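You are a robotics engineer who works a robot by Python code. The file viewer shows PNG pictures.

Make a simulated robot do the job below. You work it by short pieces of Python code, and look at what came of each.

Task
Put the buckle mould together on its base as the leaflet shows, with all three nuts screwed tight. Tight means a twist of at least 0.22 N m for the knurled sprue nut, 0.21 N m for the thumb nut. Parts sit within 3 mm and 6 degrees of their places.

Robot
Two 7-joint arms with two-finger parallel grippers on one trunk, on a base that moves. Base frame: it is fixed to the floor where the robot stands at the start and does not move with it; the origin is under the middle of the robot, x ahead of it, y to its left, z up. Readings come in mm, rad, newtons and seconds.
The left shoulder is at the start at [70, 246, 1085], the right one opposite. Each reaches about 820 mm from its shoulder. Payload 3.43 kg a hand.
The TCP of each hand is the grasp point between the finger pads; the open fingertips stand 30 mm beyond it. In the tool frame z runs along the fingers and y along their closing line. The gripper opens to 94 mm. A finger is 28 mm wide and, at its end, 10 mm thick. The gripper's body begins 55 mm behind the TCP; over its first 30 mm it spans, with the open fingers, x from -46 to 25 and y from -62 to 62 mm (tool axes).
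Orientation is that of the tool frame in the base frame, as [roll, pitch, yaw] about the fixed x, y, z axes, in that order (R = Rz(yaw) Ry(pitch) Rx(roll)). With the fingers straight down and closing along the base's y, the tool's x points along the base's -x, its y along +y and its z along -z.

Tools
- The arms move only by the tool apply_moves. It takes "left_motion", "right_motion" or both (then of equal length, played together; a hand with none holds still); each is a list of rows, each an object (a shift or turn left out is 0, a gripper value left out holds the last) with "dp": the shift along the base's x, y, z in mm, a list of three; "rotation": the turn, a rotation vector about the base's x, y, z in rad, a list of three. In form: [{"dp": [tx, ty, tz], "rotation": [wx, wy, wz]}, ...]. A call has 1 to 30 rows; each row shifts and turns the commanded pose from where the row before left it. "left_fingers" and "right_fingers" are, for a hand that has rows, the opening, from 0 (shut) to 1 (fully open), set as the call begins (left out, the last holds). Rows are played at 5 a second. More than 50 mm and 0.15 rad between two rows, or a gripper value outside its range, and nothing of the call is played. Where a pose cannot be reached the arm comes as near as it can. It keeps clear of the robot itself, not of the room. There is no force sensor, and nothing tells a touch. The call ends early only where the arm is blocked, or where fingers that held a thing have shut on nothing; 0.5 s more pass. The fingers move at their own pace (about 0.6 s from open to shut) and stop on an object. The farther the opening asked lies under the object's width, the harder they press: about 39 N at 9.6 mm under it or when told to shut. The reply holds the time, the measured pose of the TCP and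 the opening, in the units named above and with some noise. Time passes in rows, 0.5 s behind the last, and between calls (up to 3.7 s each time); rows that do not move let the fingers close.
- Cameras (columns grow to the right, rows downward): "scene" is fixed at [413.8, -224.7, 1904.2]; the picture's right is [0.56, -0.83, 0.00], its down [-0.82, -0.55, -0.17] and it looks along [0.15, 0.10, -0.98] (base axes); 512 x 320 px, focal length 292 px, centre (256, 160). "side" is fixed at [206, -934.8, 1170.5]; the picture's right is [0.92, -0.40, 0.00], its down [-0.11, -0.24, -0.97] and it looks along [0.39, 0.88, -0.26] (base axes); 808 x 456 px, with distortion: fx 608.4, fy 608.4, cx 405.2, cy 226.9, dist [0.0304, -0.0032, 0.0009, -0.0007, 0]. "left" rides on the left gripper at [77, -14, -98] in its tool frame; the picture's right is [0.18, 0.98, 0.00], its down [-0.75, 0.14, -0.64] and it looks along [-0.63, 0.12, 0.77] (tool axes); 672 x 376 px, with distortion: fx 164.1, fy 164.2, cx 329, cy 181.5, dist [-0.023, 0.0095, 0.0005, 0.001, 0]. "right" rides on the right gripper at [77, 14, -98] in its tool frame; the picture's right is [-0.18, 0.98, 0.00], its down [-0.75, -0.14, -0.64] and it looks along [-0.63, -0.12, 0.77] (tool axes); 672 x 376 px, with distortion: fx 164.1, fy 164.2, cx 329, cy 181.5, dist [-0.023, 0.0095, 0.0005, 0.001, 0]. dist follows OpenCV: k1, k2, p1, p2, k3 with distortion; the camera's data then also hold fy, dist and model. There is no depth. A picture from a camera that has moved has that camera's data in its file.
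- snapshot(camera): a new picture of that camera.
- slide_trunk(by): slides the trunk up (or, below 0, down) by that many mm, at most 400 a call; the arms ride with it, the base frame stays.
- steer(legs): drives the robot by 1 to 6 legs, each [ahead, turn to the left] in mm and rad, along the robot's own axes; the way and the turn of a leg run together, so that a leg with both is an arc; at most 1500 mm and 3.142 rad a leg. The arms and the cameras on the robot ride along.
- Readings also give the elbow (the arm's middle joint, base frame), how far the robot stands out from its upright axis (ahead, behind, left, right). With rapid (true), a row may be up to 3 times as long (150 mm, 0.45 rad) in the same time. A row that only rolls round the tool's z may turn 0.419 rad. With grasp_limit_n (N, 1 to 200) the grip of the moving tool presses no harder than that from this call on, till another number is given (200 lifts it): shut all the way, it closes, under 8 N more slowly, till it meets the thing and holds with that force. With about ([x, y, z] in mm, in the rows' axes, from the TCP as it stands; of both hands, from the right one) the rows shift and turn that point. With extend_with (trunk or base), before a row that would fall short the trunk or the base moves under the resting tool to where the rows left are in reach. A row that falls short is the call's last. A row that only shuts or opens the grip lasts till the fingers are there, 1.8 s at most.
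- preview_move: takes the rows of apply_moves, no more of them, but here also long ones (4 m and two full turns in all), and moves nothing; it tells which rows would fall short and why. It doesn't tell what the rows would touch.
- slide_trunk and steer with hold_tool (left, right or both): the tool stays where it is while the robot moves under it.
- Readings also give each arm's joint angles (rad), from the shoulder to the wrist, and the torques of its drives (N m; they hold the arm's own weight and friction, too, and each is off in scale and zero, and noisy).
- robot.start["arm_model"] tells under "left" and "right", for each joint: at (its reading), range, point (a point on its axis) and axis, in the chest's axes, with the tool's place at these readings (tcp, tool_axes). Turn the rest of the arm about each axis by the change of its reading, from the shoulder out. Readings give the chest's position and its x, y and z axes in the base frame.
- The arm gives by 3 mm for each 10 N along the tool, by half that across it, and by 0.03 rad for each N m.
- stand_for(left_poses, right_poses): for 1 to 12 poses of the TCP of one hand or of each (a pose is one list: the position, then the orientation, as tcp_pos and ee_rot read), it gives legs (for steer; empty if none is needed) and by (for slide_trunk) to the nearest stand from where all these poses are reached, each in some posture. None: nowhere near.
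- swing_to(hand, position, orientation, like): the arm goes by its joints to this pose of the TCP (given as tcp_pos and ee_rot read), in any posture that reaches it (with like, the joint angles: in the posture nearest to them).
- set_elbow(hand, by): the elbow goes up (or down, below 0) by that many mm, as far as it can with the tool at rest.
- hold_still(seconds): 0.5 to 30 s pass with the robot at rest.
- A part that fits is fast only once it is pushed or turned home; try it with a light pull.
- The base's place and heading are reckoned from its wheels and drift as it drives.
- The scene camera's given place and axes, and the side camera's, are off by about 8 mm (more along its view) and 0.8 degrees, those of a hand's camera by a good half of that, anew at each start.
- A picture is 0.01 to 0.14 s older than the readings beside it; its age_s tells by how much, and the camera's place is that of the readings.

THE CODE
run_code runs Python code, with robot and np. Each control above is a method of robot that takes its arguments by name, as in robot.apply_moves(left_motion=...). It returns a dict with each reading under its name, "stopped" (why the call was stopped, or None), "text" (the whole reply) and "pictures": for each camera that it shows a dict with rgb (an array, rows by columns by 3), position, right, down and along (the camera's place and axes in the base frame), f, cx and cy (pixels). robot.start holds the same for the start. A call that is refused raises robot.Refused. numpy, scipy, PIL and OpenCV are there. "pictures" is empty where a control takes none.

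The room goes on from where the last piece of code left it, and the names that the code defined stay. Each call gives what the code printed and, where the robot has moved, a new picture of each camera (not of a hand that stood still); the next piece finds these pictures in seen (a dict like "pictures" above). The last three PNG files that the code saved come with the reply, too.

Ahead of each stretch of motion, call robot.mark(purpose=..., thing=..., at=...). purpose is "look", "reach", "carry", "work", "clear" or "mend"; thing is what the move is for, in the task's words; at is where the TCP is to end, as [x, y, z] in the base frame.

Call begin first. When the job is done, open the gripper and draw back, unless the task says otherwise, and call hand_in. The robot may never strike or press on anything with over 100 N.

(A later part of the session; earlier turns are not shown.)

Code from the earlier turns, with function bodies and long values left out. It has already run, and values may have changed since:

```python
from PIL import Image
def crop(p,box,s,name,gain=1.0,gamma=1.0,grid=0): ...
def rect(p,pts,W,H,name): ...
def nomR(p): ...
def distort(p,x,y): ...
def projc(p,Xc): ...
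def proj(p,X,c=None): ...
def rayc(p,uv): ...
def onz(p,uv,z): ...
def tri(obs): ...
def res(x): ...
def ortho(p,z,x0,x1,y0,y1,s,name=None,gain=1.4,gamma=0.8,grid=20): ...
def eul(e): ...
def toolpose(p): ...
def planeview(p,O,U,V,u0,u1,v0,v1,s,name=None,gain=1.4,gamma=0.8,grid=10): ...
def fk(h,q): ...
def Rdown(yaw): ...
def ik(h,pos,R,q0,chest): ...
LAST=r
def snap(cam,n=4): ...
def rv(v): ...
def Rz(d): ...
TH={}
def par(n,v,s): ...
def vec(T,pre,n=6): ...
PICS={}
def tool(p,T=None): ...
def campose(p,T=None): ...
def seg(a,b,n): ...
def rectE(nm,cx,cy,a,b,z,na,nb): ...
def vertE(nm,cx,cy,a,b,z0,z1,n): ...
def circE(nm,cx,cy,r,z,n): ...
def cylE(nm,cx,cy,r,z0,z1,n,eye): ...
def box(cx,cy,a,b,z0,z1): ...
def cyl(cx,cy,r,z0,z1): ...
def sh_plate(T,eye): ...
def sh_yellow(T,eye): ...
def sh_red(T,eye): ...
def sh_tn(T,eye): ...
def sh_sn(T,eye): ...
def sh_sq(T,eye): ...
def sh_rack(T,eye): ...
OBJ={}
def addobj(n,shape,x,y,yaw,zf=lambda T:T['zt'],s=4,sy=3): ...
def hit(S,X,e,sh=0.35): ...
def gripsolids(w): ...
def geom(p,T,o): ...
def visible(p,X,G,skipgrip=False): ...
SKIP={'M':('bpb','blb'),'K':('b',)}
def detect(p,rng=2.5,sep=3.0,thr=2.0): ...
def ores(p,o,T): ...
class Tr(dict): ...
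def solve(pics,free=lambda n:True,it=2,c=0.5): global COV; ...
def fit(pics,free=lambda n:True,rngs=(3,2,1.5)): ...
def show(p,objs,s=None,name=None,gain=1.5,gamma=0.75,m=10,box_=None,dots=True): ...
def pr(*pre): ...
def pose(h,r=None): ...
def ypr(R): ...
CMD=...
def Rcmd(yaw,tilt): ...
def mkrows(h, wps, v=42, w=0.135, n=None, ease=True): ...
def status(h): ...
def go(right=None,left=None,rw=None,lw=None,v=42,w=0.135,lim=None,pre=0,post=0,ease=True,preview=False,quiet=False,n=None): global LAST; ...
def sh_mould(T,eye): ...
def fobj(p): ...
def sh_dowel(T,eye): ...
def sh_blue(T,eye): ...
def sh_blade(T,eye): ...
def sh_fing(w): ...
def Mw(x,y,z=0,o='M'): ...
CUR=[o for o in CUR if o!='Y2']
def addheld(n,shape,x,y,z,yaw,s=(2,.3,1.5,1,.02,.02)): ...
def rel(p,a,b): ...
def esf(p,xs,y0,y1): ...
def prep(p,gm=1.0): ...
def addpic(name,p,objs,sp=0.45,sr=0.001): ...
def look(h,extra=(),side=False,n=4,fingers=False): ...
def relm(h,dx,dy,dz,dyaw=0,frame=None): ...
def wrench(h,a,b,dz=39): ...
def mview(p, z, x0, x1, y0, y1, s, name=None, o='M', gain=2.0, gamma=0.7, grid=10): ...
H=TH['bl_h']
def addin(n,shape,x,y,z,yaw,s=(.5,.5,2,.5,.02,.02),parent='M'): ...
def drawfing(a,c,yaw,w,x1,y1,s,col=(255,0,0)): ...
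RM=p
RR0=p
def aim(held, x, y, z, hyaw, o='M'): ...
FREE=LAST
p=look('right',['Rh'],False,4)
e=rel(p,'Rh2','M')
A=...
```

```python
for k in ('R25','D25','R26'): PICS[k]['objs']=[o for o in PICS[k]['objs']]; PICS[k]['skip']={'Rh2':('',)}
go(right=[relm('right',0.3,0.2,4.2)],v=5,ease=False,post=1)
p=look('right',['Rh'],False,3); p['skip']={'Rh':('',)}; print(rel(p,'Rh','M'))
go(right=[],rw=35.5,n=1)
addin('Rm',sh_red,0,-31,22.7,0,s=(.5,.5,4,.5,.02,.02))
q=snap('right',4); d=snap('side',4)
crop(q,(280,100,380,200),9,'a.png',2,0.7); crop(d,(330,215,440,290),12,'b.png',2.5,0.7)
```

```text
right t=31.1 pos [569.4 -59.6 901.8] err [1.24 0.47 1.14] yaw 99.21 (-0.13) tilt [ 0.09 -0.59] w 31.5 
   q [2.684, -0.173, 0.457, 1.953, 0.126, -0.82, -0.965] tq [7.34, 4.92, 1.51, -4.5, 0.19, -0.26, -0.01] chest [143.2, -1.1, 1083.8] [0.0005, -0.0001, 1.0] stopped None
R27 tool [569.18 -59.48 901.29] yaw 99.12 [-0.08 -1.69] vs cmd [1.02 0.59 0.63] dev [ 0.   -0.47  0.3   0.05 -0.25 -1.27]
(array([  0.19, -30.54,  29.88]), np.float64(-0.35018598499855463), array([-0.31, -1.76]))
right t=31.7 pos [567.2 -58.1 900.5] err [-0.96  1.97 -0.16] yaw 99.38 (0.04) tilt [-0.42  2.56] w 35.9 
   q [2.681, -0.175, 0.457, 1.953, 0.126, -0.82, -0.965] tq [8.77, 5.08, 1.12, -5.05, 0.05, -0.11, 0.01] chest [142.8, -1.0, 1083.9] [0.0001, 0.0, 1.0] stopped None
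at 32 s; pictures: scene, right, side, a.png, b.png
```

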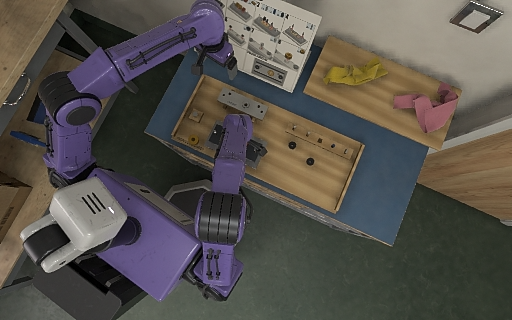

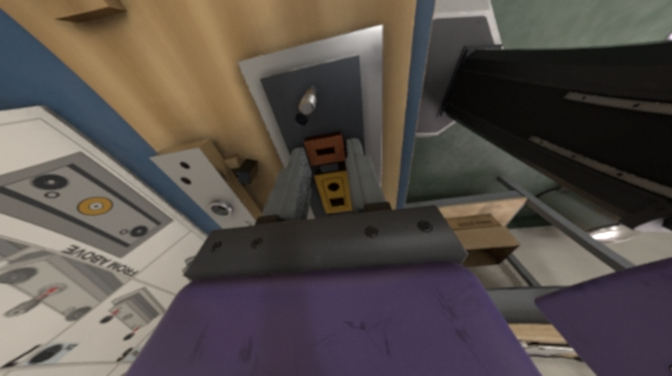

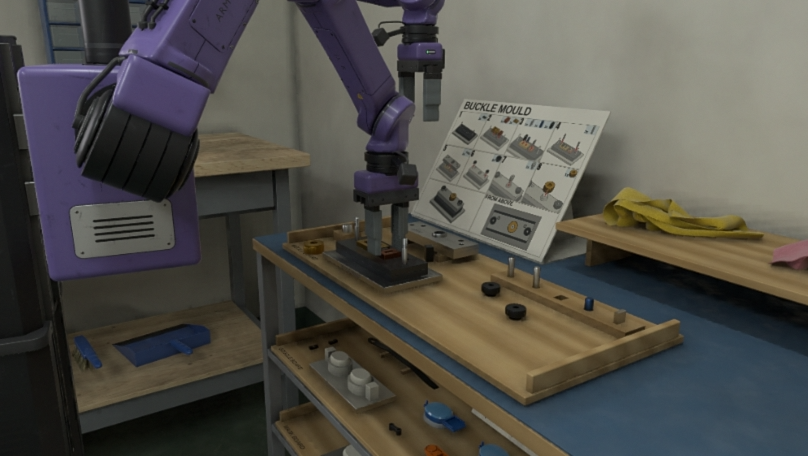

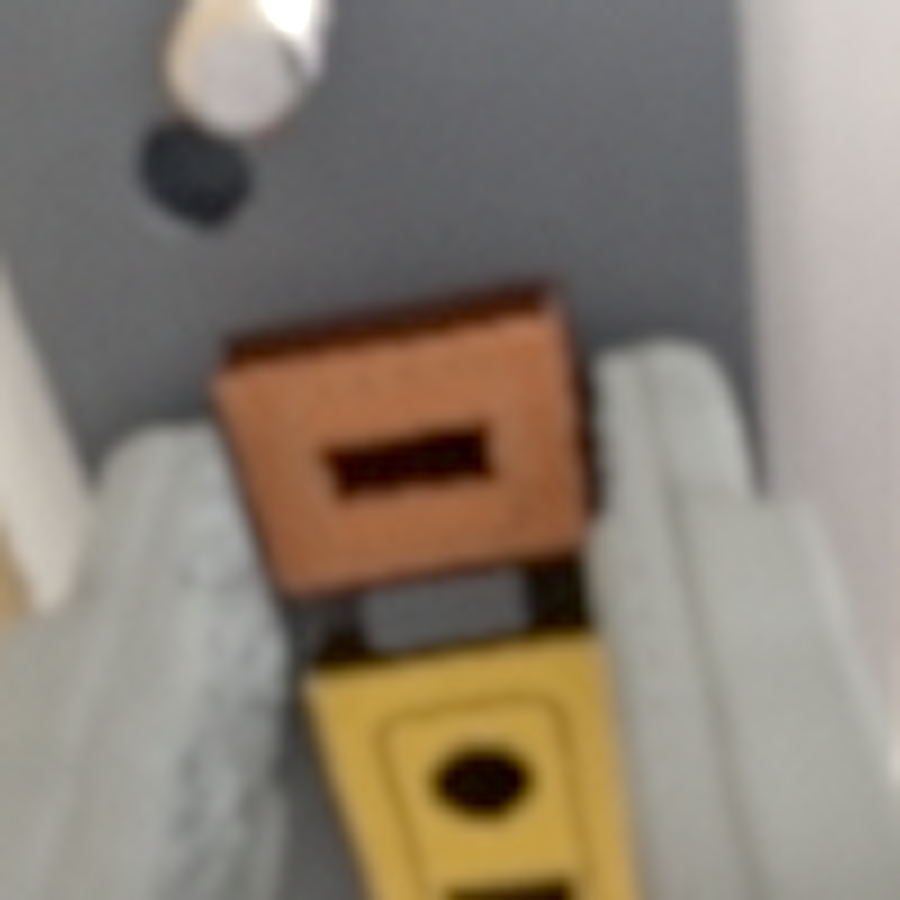

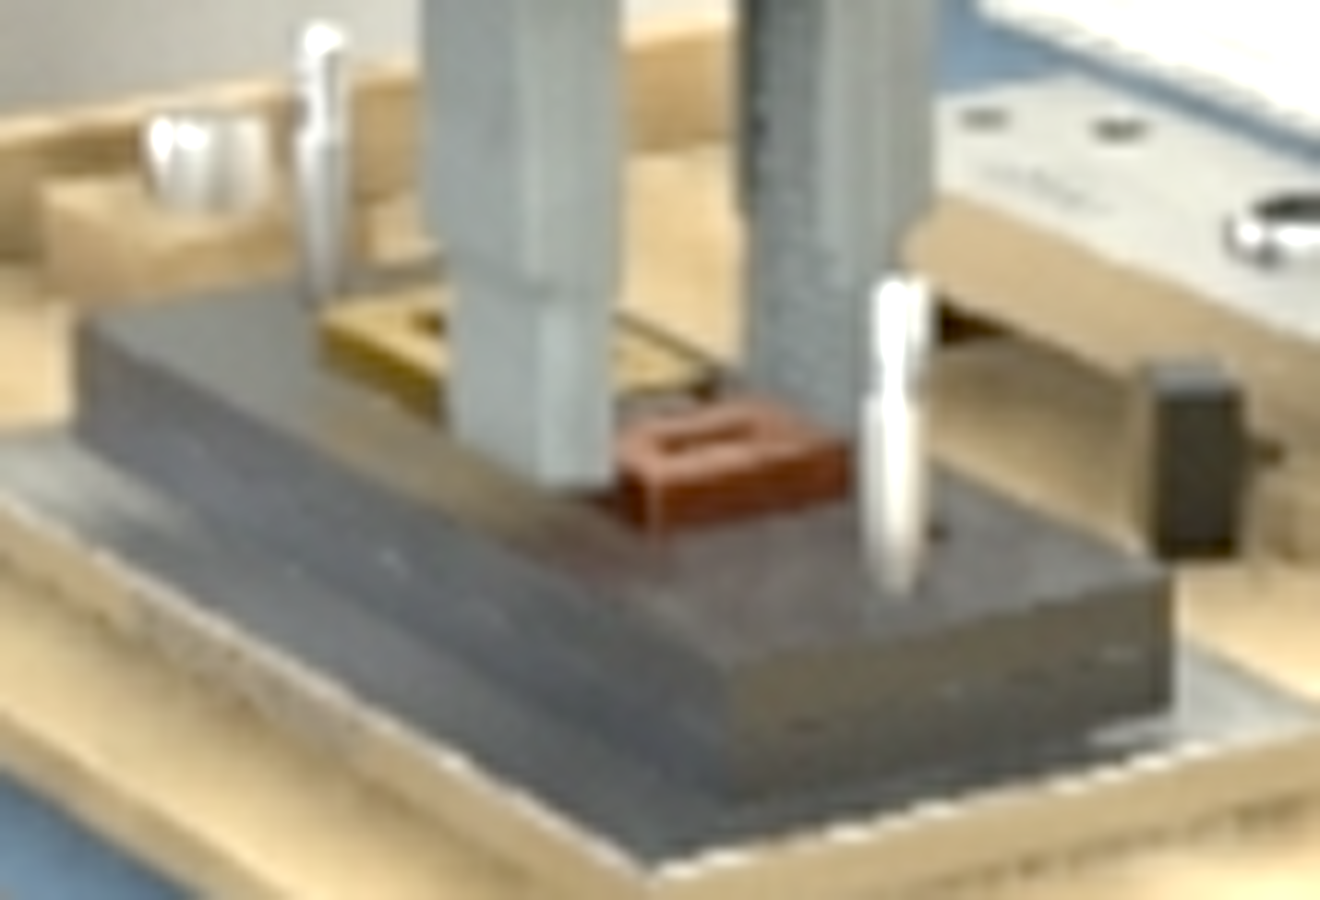

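```python
CUR.append('Rm')
p=look('right',[],True,4); fit([p,p['side']],lambda n:n.startswith(('Rm','p_'+p['name'])),(2,1.5)); pr('Rm','Ym','BD','B.')
c=CMD['right']['p']
robot.mark(purpose='clear',thing='red insert',at=[574,-64,942])
go(right=[(c[0],c[1],920,99.4),(574,-64,942,99.4)])
RM2=look('right',[],True,4,True)
robot.mark(purpose='reach',thing='steel blade core',at=[TH['BD.x'],TH['BD.y'],880])
go(right=[(640,-170,962,99.5),(745,-360,935,99.5),(TH['BD.x'],TH['BD.y'],897,99.5)],rw=27)
p=look('right',[],True,6,True)
fit(list(PICS.values()),rngs=(2,1.5)); pr('c_r','zt','M.','Rm','Ym','BD','B.','bd','bu'); print(tool(p)[1])
show(RM2,['M'],name='a.png',m=10,gain=1.8); show(p,['BD','B'],name='b.png',m=25); show(RM2['side'],['M'],name='c.png',gain=2.2,dots=False)
```

```text
R28 tool [568.51 -59.46 900.16] yaw 99.23 [-0.34  1.48] vs cmd [ 0.34  0.61 -0.5 ] dev [ 0.14 -0.22 -0.65  0.35  0.06 -1.37]
B.x=756.76; B.y=-332.75; B.a=-0.00; BD.x=764.94; BD.y=-382.66; BD.a=12.57; Ym.x=0.20; Ym.y=22.15; Ym.z=22.67; Ym.a=180.10; Ym.r=1.19; Ym.p=3.94; Rm.x=-0.18; Rm.y=-31.08; Rm.z=23.92; Rm.a=-0.07; Rm.r=27.09; Rm.p=-0.41
right t=32.7 pos [573.8 -64.2 941.9] err [-0.2 -0.2 -0.1] yaw 99.38 (-0.02) tilt [1.55 2.88] w 35.9 
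   q [2.756, -0.119, 0.468, 1.93, 0.155, -0.953, -0.935] tq [7.77, 4.41, 1.51, -6.11, 0.1, -0.06, 0.04] chest [143.0, -1.1, 1083.9] [0.0004, 0.0, 1.0] stopped None
R29 tool [573.82 -63.96 941.97] yaw 99.23 [0.01 2.18] vs cmd [-0.18  0.04 -0.03] dev [-0.11  0.03  0.25  0.23 -0.28 -1.45]
right t=35.5 pos [ 765. -381.  897.] err [0.06 1.66 0.  ] yaw 99.39 (-0.11) tilt [1.22 4.86] w 26.7 
   q [2.166, 0.361, 0.113, 1.072, 0.033, -1.304, -1.452] tq [13.39, -3.13, 3.27, -6.92, -0.06, 0.05, -0.02] chest [144.1, 0.5, 1084.6] [-0.0001, 0.0001, 1.0] stopped None
R30 tool [ 765.27 -380.58  897.01] yaw 99.34 [0.7  4.47] vs cmd [0.33 2.09 0.01] dev [ 0.36 -0.1   0.15 -0.02 -0.11 -0.26]
c_right0=2.47; c_right1=-1.03; c_right2=2.22; c_right3=0.35; c_right4=-8.12; c_right5=-2.73; zt=831.24; M.x=564.95; M.y=-35.62; M.a=9.53; bu_r=5.66; bu_top=26.26; bd_a=16.97; bd_b=6.20; B.x=756.77; B.y=-332.75; B.a=-0.00; BD.x=764.95; BD.y=-382.68; BD.a=13.25; Ym.x=0.23; Ym.y=22.07; Ym.z=22.68; Ym.a=180.15; Ym.r=-3.12; Ym.p=6.82; Rm.x=-0.09; Rm.y=-31.06; Rm.z=23.63; Rm.a=-0.06; Rm.r=20.74; Rm.p=1.42
[ 765.23 -380.53  896.99]
at 35 s; pictures: scene, right, side, a.png, b.png, c.png
```

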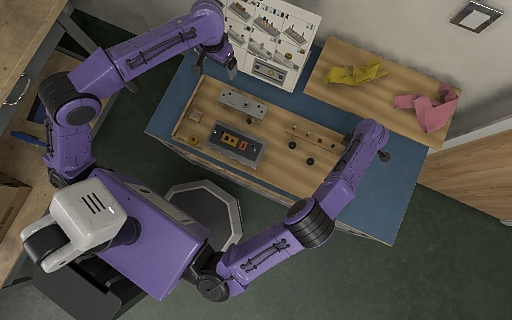

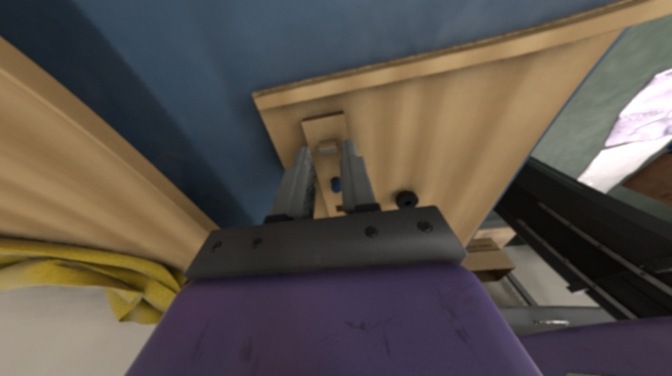

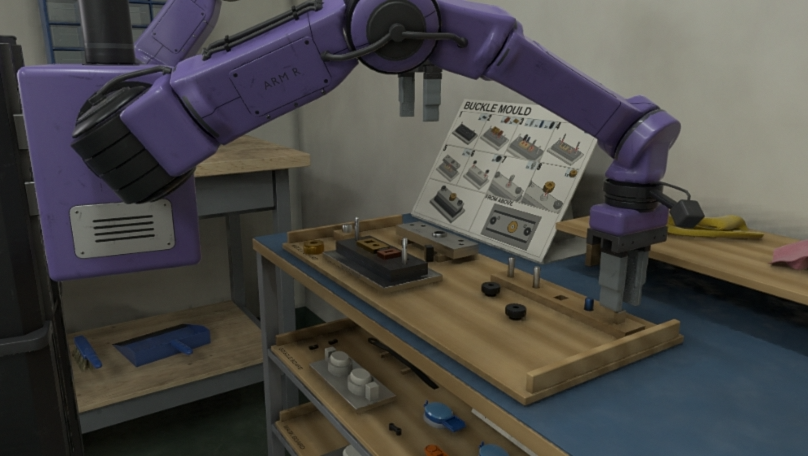

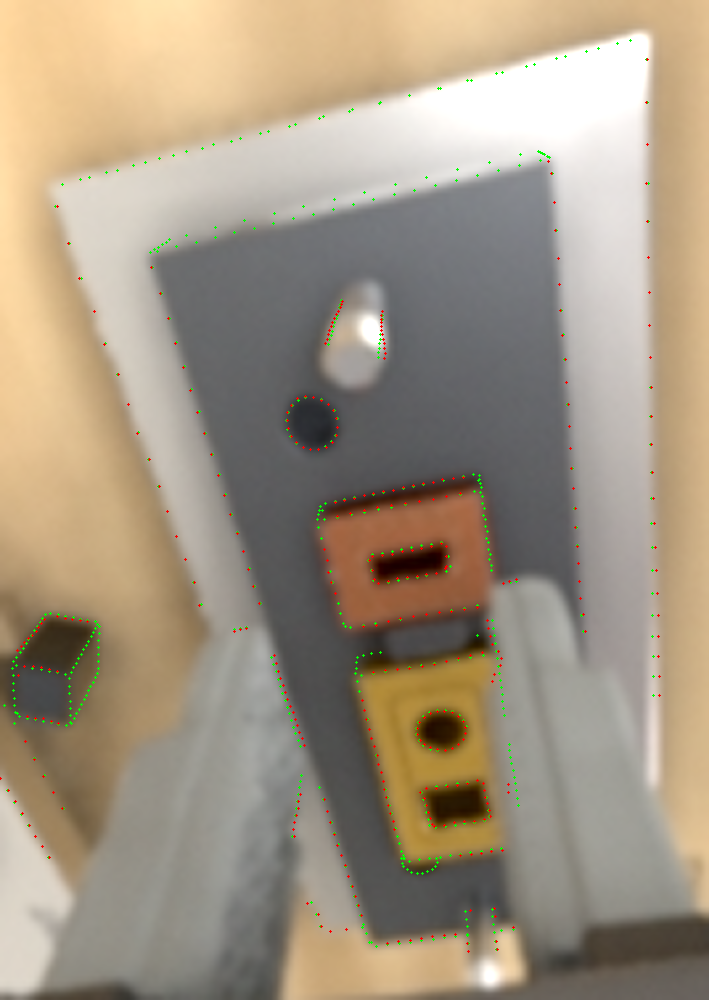

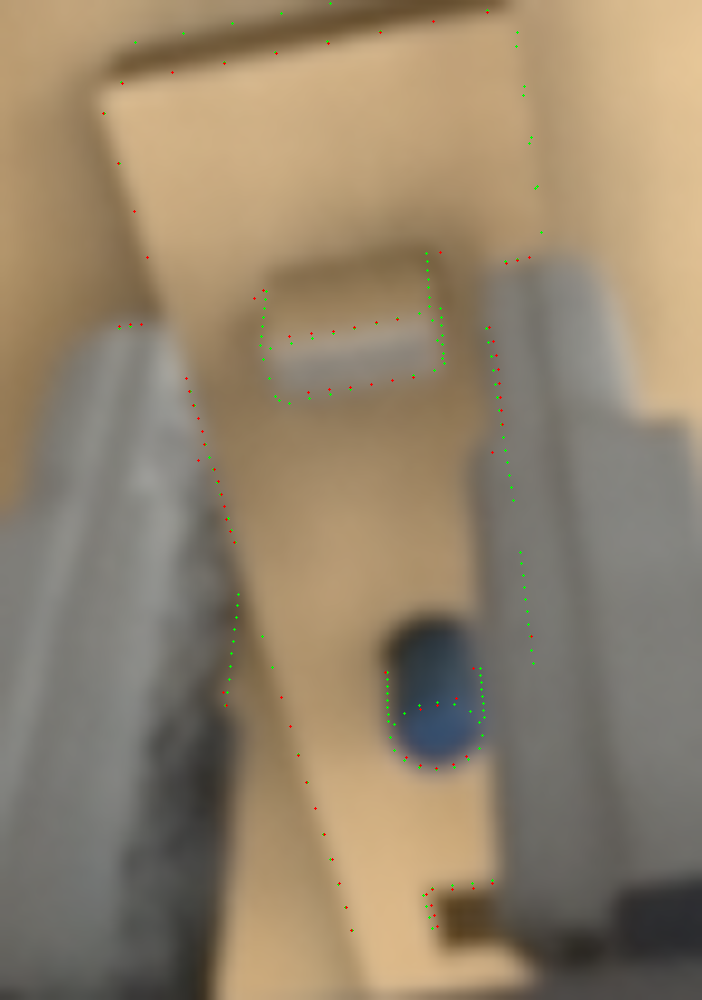

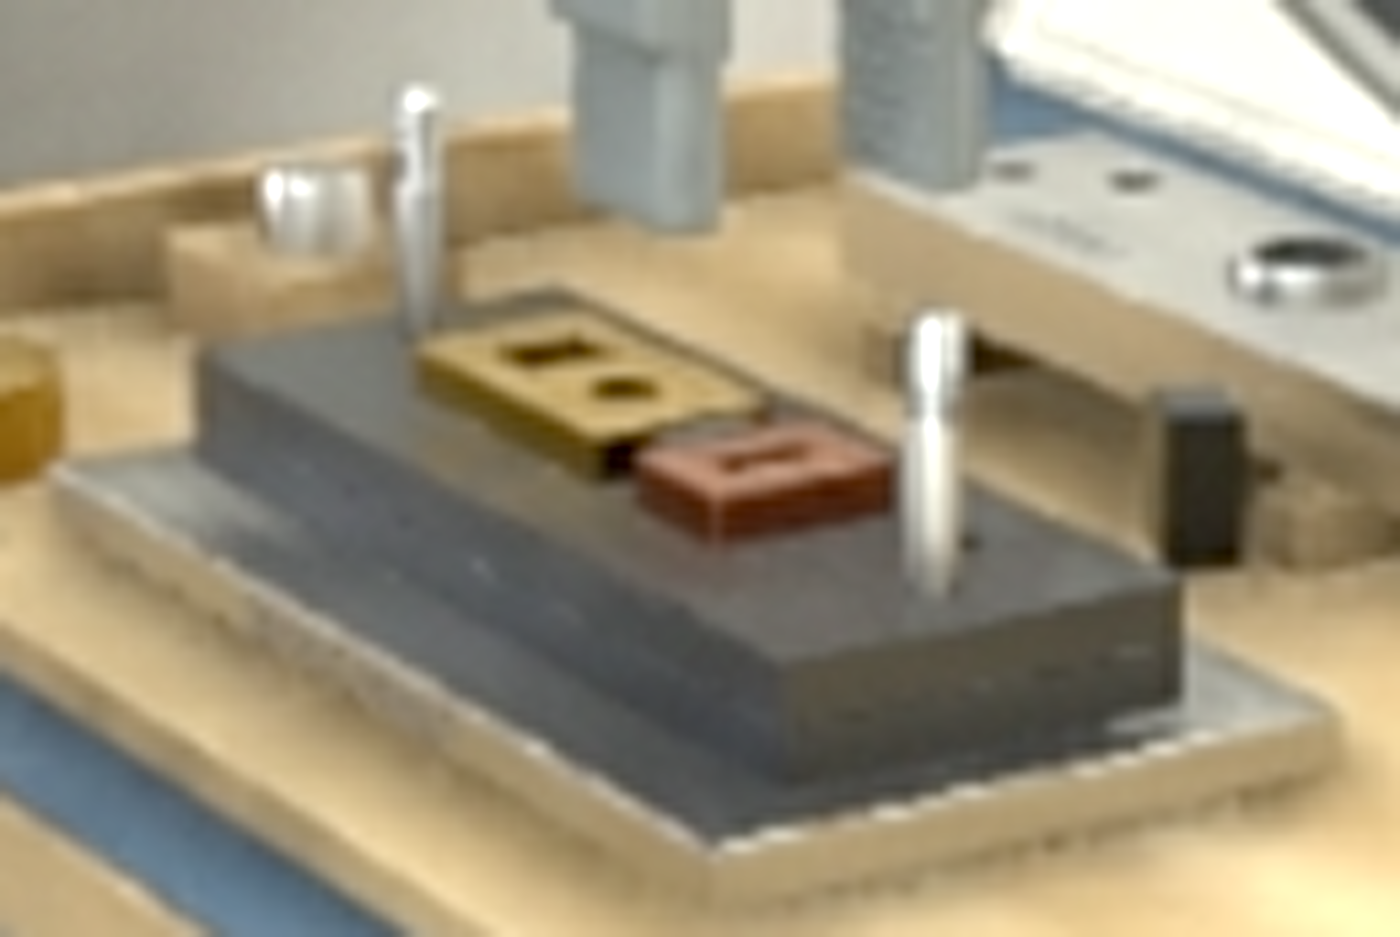

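```python
par('BD.a',9.5,0.5); par('bd_a',15.6,.3)
def sh_blade(T,eye):
    a,b,H=T['bd_a'],T['bd_b'],T['bu_top']; return rectE('o_t',0,0,a,b,H,8,3)+vertE('v',0,0,a,b,13,H,7),[box(0,0,a,b,0,H)]
def down_to(h,p,x,y,z,dyaw=0,v=10):
    t=tool(p)[1]; c=CMD[h]; d=np.array([x,y,z])-t
    return go(**{h:[(c['p'][0]+d[0],c['p'][1]+d[1],c['p'][2]+0.35*d[2],c['yaw']+dyaw),(*(c['p']+d),c['yaw']+dyaw)]},v=v)
def inhand(p,o):
    Rt,tt=tool(p); Rh=Rt@Rdown(0).T; R,t=OBJ[o]['pose'](TH,p); Rr=Rh.T@R
    return Rh.T@(t-tt),np.degrees(np.arctan2(Rr[1,0],Rr[0,0])),np.cross([0,0,1],Rr[:,2])[:2]
down_to('right',p,TH['BD.x'],TH['BD.y']+.5,879.3,0.15)
p=look('right',[],True,6); PB0=p
fit([q for q in PICS.values() if 'BD' in q['objs']],lambda n:n.startswith(('BD','bd','bu','B.','p_'+p['name'])),(1.5,1.5)); pr('BD','bd','bu','B.'); d=inhand(p,'BD'); print(d, rel(p,'BD','K'),rel(p,'B','K'),rel(p,'D1','K'),rel(p,'D2','K'))
go(right=[],rw=0,n=2)
CUR.remove('BD')
p=look('right',[],True,6); PB1=p
Image.fromarray(np.hstack([show(PB0,[],box_=(300,110,360,180),s=12),show(p,[],box_=(300,110,360,180),s=12)])).save('a.png')
```

```text
right t=36.4 pos [ 763.3 -383.   878.3] err [-1.36  1.31 -1.01] yaw 99.79 (0.14) tilt [1.53 2.89] w 26.7 
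   q [2.131, 0.368, 0.115, 1.07, 0.017, -1.264, -1.478] tq [13.54, -2.97, 3.5, -6.44, 0.03, 0.15, -0.08] chest [144.4, 0.2, 1084.6] [0.0002, -0.0001, 1.0] stopped None
R31 tool [ 764.63 -383.35  878.29] yaw 99.76 [0.56 3.39] vs cmd [-0.03  0.96 -1.02] dev [ 0.35 -0.79 -0.09  0.03 -0.06 -0.03]
bu_r=5.65; bu_top=26.22; bd_a=15.73; bd_b=6.36; B.x=756.79; B.y=-332.73; B.a=-0.00; BD.x=765.10; BD.y=-382.52; BD.a=9.87
(array([  0.67,  -0.71, -47.1 ]), np.float64(-89.89957776017725), array([-0.,  0.])) (array([  -0.04, -102.59,    0.  ]), np.float64(0.3330091989847279), array([0., 0.])) (array([  0.01, -52.12,   0.  ]), np.float64(-9.533552728369626), array([0., 0.])) (array([ -0.17, 102.77,   0.  ]), np.float64(-9.533552727329814), array([0., 0.])) (array([ 0.08, 47.81,  0.  ]), np.float64(-9.533552729931225), array([0., 0.]))
right t=37.2 pos [ 763.5 -383.   878.2] err [-1.16  1.31 -1.11] yaw 99.79 (0.14) tilt [1.53 2.89] w 15.1 
   q [2.131, 0.368, 0.115, 1.068, 0.017, -1.265, -1.478] tq [13.86, -2.73, 3.38, -6.29, 0.01, -0.02, 0.02] chest [144.3, 0.2, 1084.6] [0.0001, -0.0001, 1.0] stopped None
R32 tool [ 764.8  -383.32  878.07] yaw 99.77 [0.51 3.3 ] vs cmd [ 0.14  1.   -1.24] dev [ 0.31 -0.71 -0.22 -0.1  -0.06  0.03]
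at 37 s; pictures: scene, right, side, a.png
```

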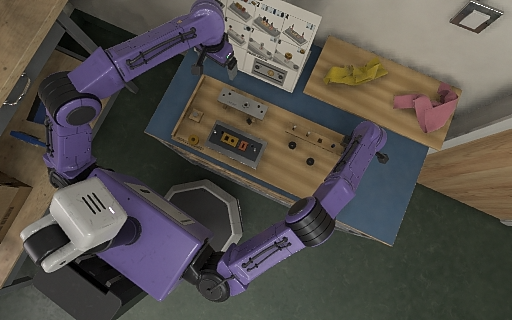

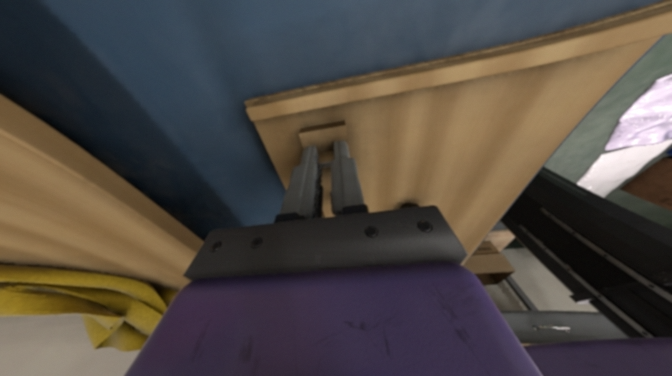

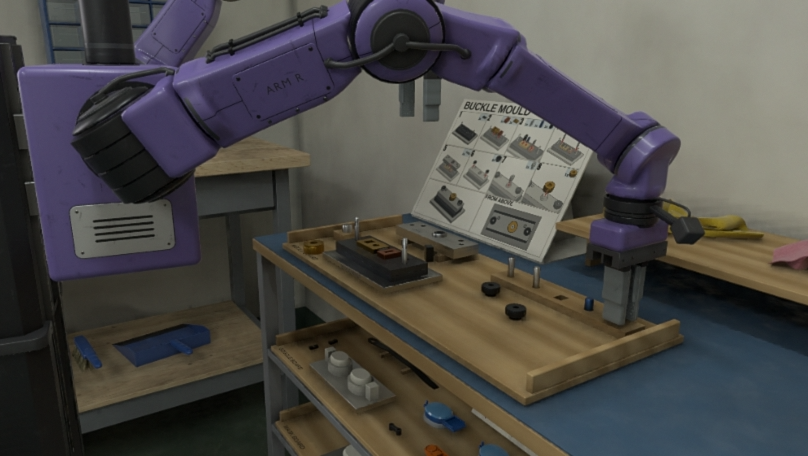

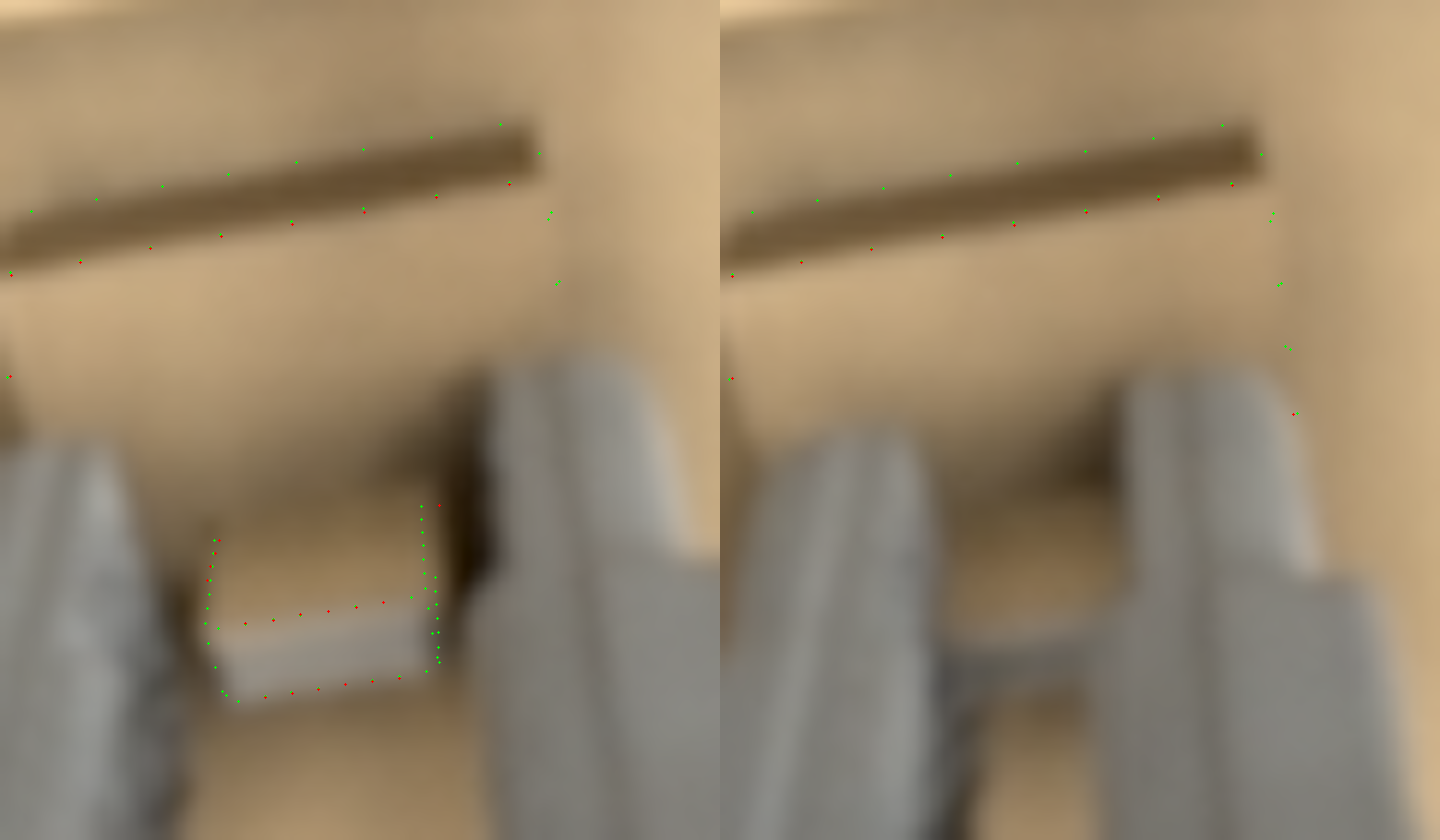

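```python
def sh_bladeH(T,eye):
    a,b,H=T['bd_a'],T['bd_b'],T['bu_top']; return rectE('o_t',0,0,a,b,H,8,3)+rectE('b',0,0,a-1,b-1,0.3,8,3)+vertE('v',0,0,a,b,1,H,12),[box(0,0,a,b,0.8,H)]
addheld('BDh',sh_bladeH,0.65,0,-46.9,-90,s=(.5,.2,.5,.5,.002,.01)); SKIP['BDh']=('o_tN','o_tF')
hy=TH['M.a']+90; t=aim('BDh',0,-31.06,45,hy); print(t)
c=CMD['right']['p']
robot.mark(purpose='carry',thing='steel blade core',at=[t[0],t[1],903])
go(right=[(c[0],c[1],897,99.65),(745,-350,950,99.6),(600,-110,975,hy),(t[0]+1,t[1]-2,962,hy),(t[0],t[1],945,hy),(*t,hy)],post=1)
p=look('right',['BDh'],True,6); print(rel(p,'BDh','M'))
show(p,[],name='a.png',box_=(290,110,370,190),gain=2); show(p['side'],[],name='b.png',box_=(350,215,420,275),gain=2.2,s=16)
```

```text
[570.2  -66.89 923.14]
right t=40.3 pos [570.1 -66.4 923.3] err [-0.1   0.49  0.16] yaw 99.79 (0.25) tilt [1.53 2.89] w 15.1 
   q [2.726, -0.129, 0.459, 1.953, 0.133, -0.892, -0.962] tq [8.41, 4.46, 1.32, -5.82, -0.04, 0.08, -0.07] chest [144.1, 0.5, 1084.6] [-0.0001, 0.0001, 1.0] stopped None
R33 tool [570.06 -66.04 923.79] yaw 99.73 [0.35 2.45] vs cmd [-0.14  0.85  0.66] dev [-0.19 -0.02  0.22 -0.09 -0.67 -0.91]
(array([ -0.11, -30.16,  45.66]), np.float64(0.19642835882462023), array([0.75, 2.36]))
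at 40 s; pictures: scene, right, side, a.png, b.png
```

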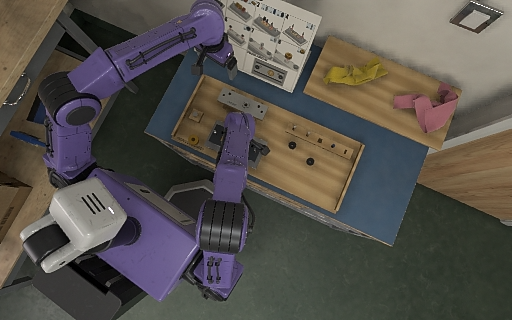

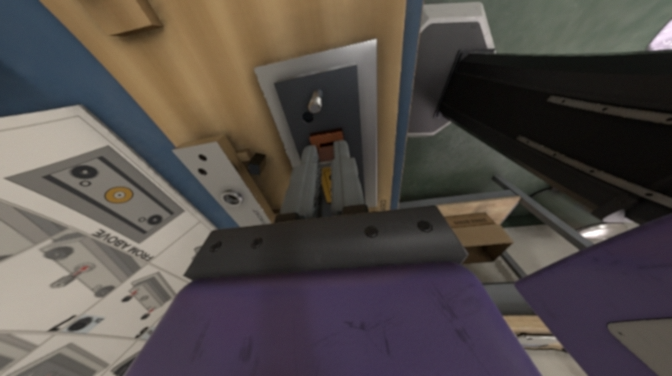

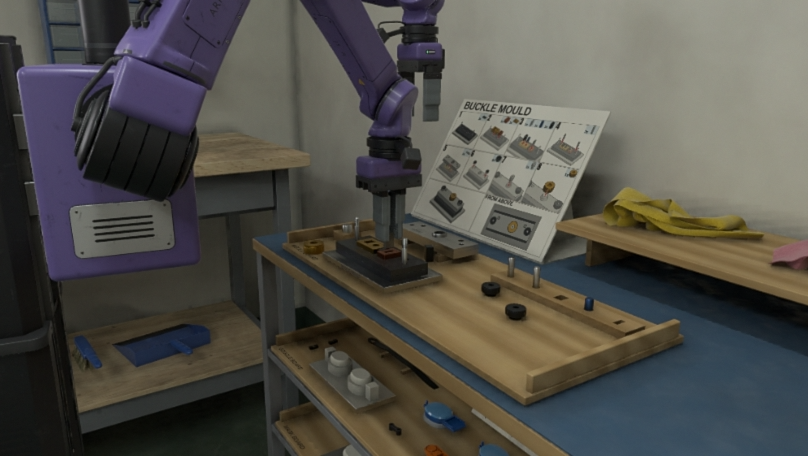

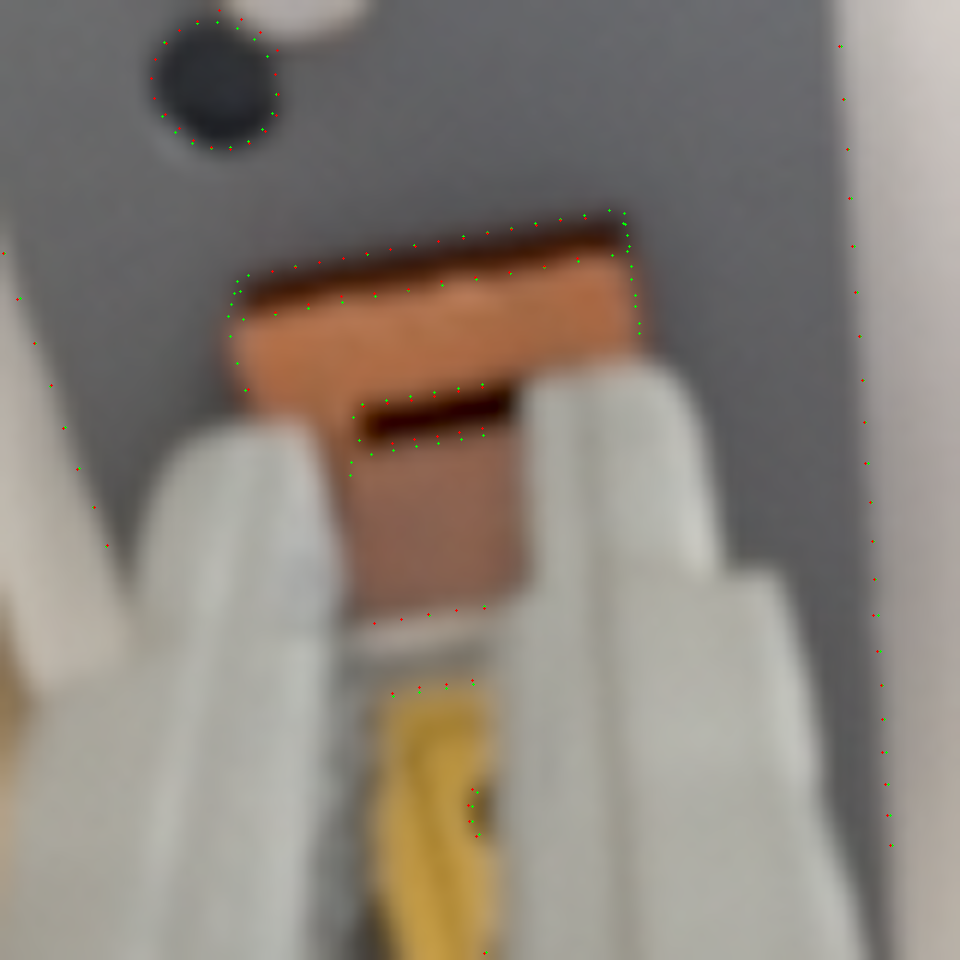

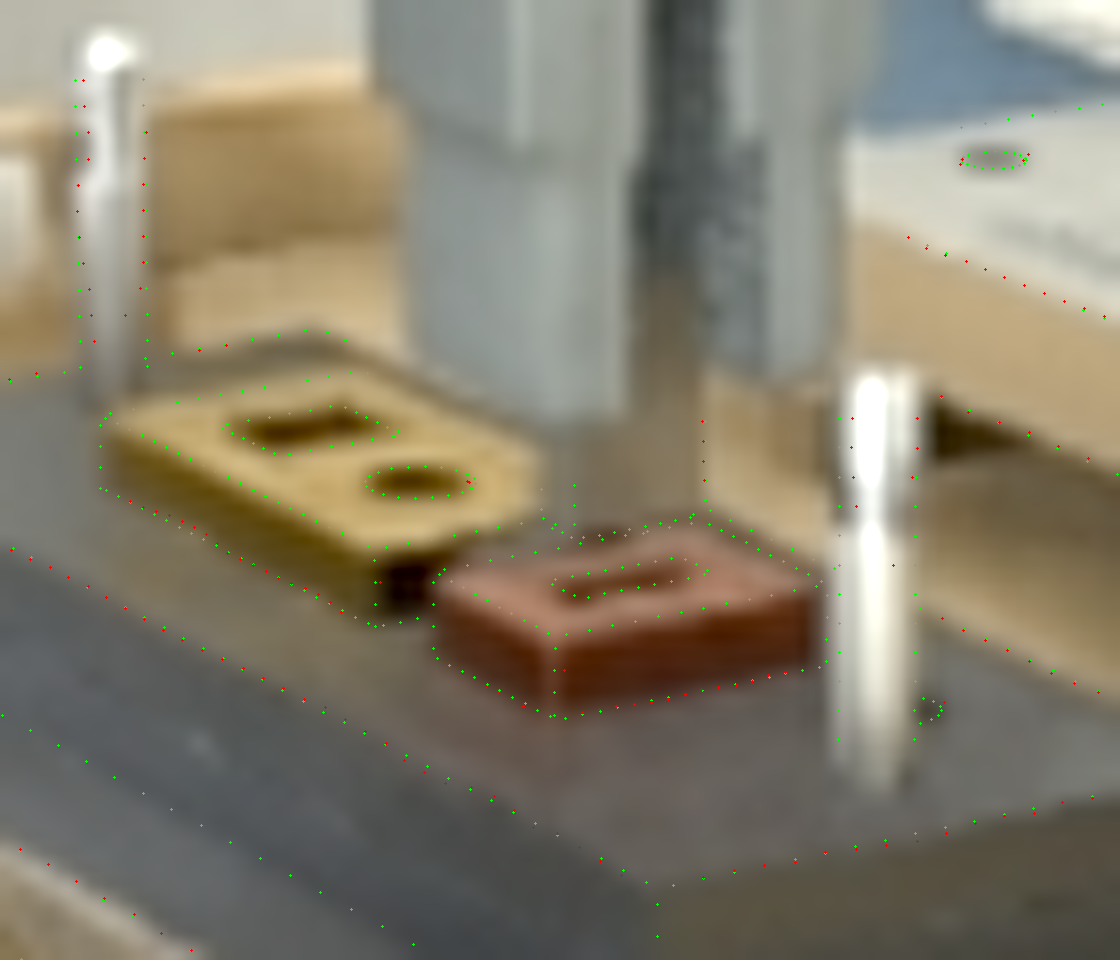

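```python
def step(h,p,held,x,y,z,yaw=None,v=4,o='M',post=0,lead=1.5):
    e=rel(p,held,o); d=np.array([x,y,z])-e[0]; da=0 if yaw is None else (yaw-e[1]+180)%360-180
    l=-min(lead,abs(d[2])/2) if d[2]<0 else d[2]/2
    return go(**{h:[relm(h,d[0],d[1],l,da),relm(h,*d,da)]},v=v,post=post)
step('right',p,'BDh',-0.05,-31.06,41.3,0,post=1)
p=look('right',['BDh'],False,4); e=rel(p,'BDh','M'); print(e); FREE=LAST
show(p,[],name='a.png',box_=(290,110,370,190),gain=2)
if np.abs(e[0][:2]-[-0.05,-31.06]).max()<0.5:
    step('right',p,'BDh',-0.05,-31.06,35.5,0,v=3,lead=0.3); print(wrench('right',FREE,LAST,47))
    p=look('right',['BDh'],False,4); e=rel(p,'BDh','M'); print(e)
    show(p,[],name='b.png',box_=(290,110,370,190),gain=2)
```

```text
right t=41.1 pos [570.5 -67.  918.1] err [ 0.1   0.77 -0.68] yaw 99.33 (-0.01) tilt [0.57 2.72] w 15.1 
   q [2.714, -0.136, 0.452, 1.955, 0.129, -0.874, -0.962] tq [8.31, 4.16, 1.31, -5.16, -0.03, 0.07, -0.08] chest [144.5, 0.4, 1084.6] [0.0003, 0.0, 1.0] stopped None
R34 tool [571.15 -66.98 917.96] yaw 99.22 [-0.11  1.79] vs cmd [ 0.74  0.79 -0.82] dev [ 0.23 -0.23  0.12 -0.32 -0.54 -1.2 ]
(array([  0.84, -31.29,  39.82]), np.float64(-0.31028765383264173), array([0.18, 1.78]))
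at 41 s; pictures: scene, right, side, a.png
```

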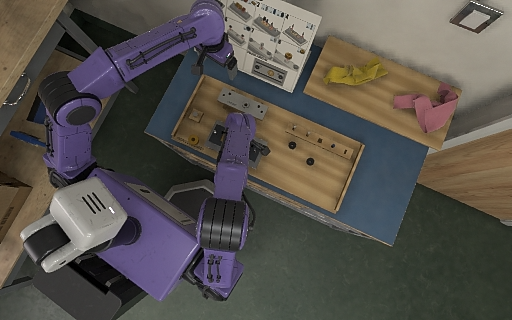

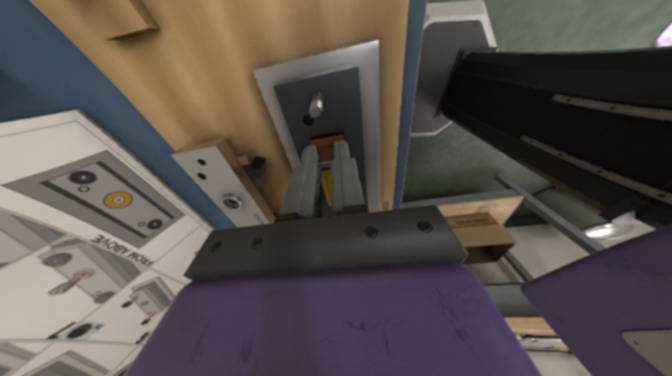

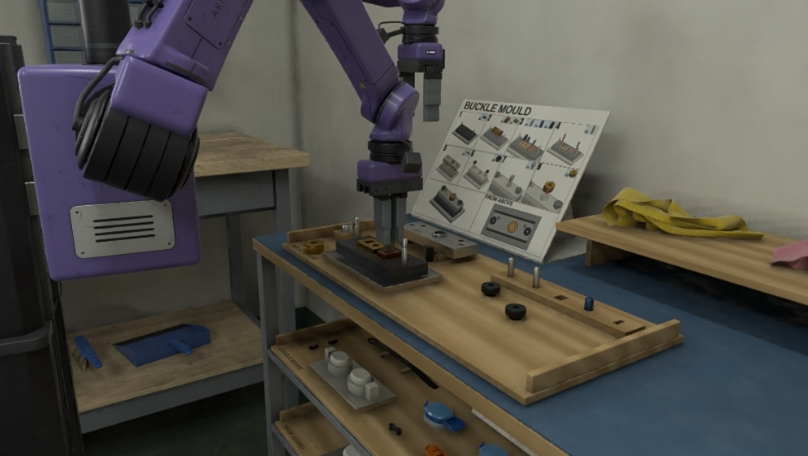

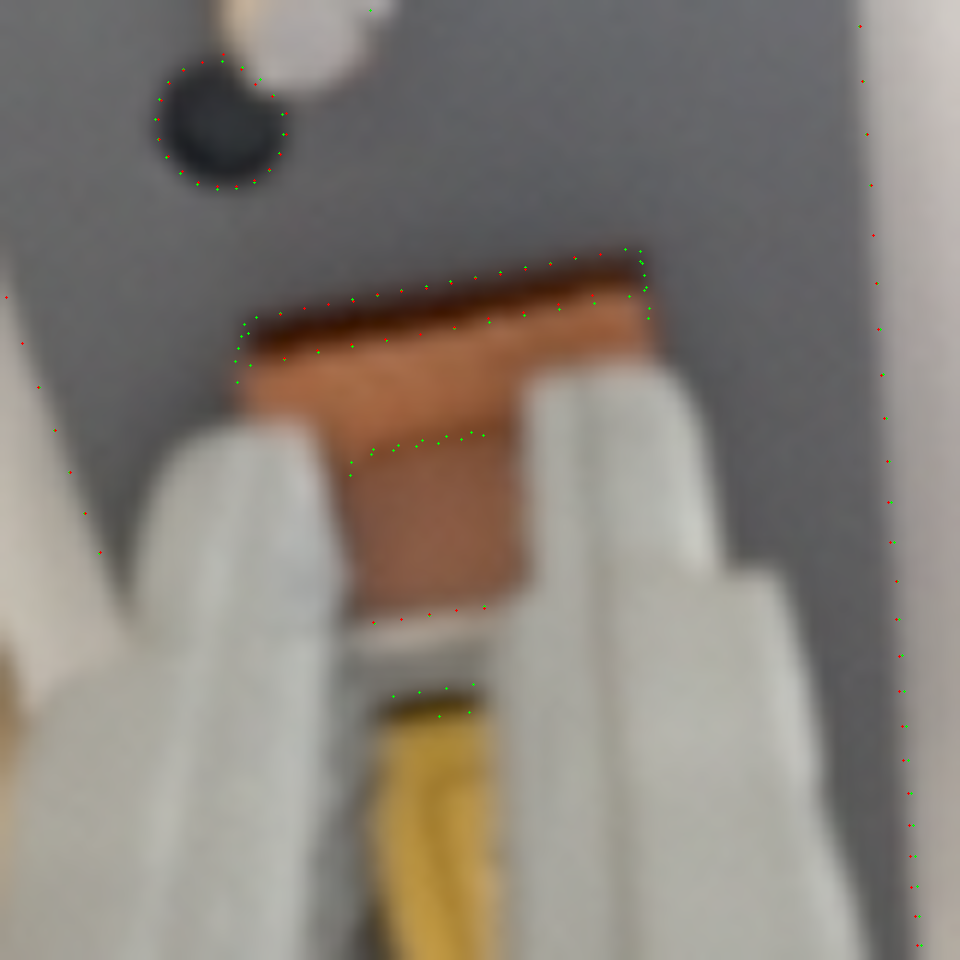

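```python
go(right=[relm('right',-0.9,0.2,0.1,0.15),relm('right',-0.9,0.2,-0.5,0.15),relm('right',-0.9,0.2,-4.5,0.15)],v=1.2,ease=False); print(wrench('right',FREE,LAST,47))
p=look('right',['BDh'],False,4); e=rel(p,'BDh','M'); print(e)
show(p,[],name='b.png',box_=(290,110,370,190),gain=2)
```

```text
right t=42.4 pos [569.9 -68.1 915.8] err [ 0.42 -0.38  1.52] yaw 99.33 (-0.16) tilt [0.57 2.72] w 15.1 
   q [2.705, -0.14, 0.45, 1.957, 0.124, -0.86, -0.965] tq [8.15, 4.34, 1.29, -5.38, -0.05, 0.06, 0.02] chest [144.3, 0.3, 1084.6] [0.0001, 0.0, 1.0] stopped None
[-0.41 -0.24 -0.21  0.16 -0.07  0.09]
R35 tool [570.51 -67.4  913.92] yaw 99.26 [-0.24  3.48] vs cmd [ 1.02  0.33 -0.36] dev [-0.31  0.24 -0.94 -0.03  0.45 -0.94]
(array([  0.06, -31.59,  35.78]), np.float64(-0.2699517041173411), array([0.34, 3.47]))
at 42 s; pictures: scene, right, side, b.png
```

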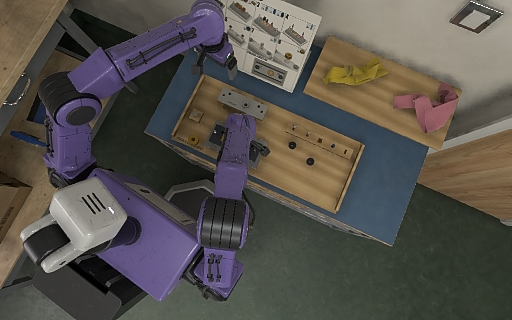

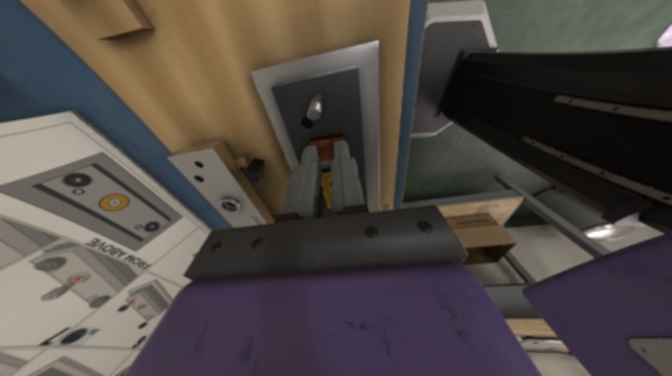

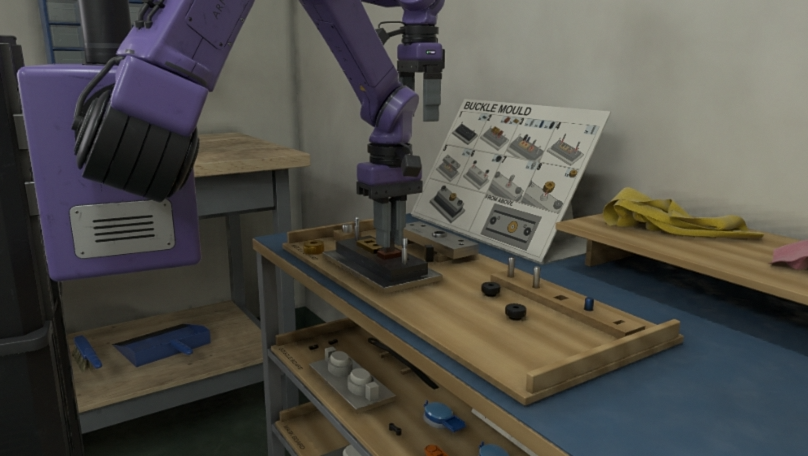

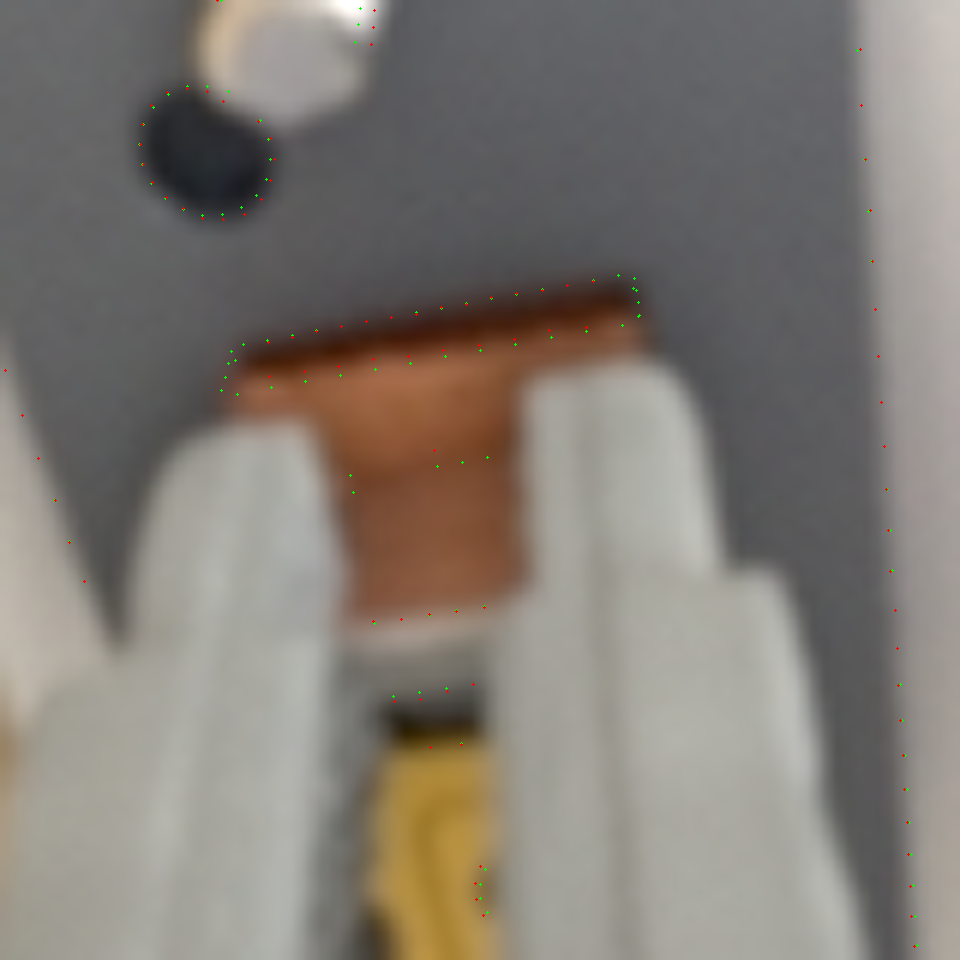

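```python
go(right=[relm('right',0,0.3,-11.6)],v=6); print(wrench('right',FREE,LAST,47))
p=look('right',['BDh'],False,3); e=rel(p,'BDh','M'); print(e)
if e[0][2]<28:
    robot.mark(purpose='clear',thing='steel blade core',at=[574,-70,945])
    c=CMD['right']['p']
    go(right=[(c[0],c[1],922,99.5),(574,-70,945,99.5)],rw=24,pre=1)
    addin('BDm',sh_bladeH,0,-31.06,22.7,0,s=(.3,.3,3,.5,.005,.005)); CUR.append('BDm')
    p=look('right',[],True,6); fit([p,p['side']],lambda n:n.startswith(('BDm','p_'+p['name'])),(2,1.5)); pr('BDm')
    show(p,['M'],name='a.png',gain=1.8); show(p['side'],[],name='b.png',box_=(350,215,420,275),gain=2.2,s=16)
```

```text
right t=43.3 pos [570.1 -66.  902. ] err [ 0.67  1.43 -0.68] yaw 99.33 (-0.16) tilt [0.57 2.72] w 15.1 
   q [2.681, -0.154, 0.447, 1.957, 0.113, -0.827, -0.97] tq [8.34, 4.2, 1.21, -5.47, 0.0, 0.14, 0.0] chest [144.3, 0.4, 1084.6] [0.0001, 0.0, 1.0] stopped None
[-0.62 -0.22 -0.16  0.06 -0.08  0.08]
R36 tool [570.23 -66.31 902.24] yaw 99.26 [-0.38  2.72] vs cmd [ 0.8   1.12 -0.43] dev [ 0.41 -0.4   0.79  0.47 -0.6  -0.55]
(array([  0.01, -30.48,  24.11]), np.float64(-0.2699904348656959), array([0.08, 2.75]))
right t=44.7 pos [575.7 -69.3 946. ] err [1.7 0.7 1. ] yaw 99.33 (-0.17) tilt [0.57 2.72] w 23.8 
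   q [2.761, -0.117, 0.45, 1.927, 0.171, -0.963, -0.958] tq [7.89, 4.28, 1.44, -5.97, 0.05, -0.16, -0.03] chest [144.5, 0.5, 1084.7] [0.0003, 0.0002, 1.0] stopped None
R37 tool [576.58 -68.93 945.39] yaw 99.28 [0.53 3.17] vs cmd [2.58 1.07 0.39] dev [ 0.21 -0.31 -0.13 -0.    0.02 -0.27]
BDm.x=0.00; BDm.y=-31.06; BDm.z=22.89; BDm.a=-0.02; BDm.r=0.03; BDm.p=0.06
at 45 s; pictures: scene, right, side, a.png, b.png
```

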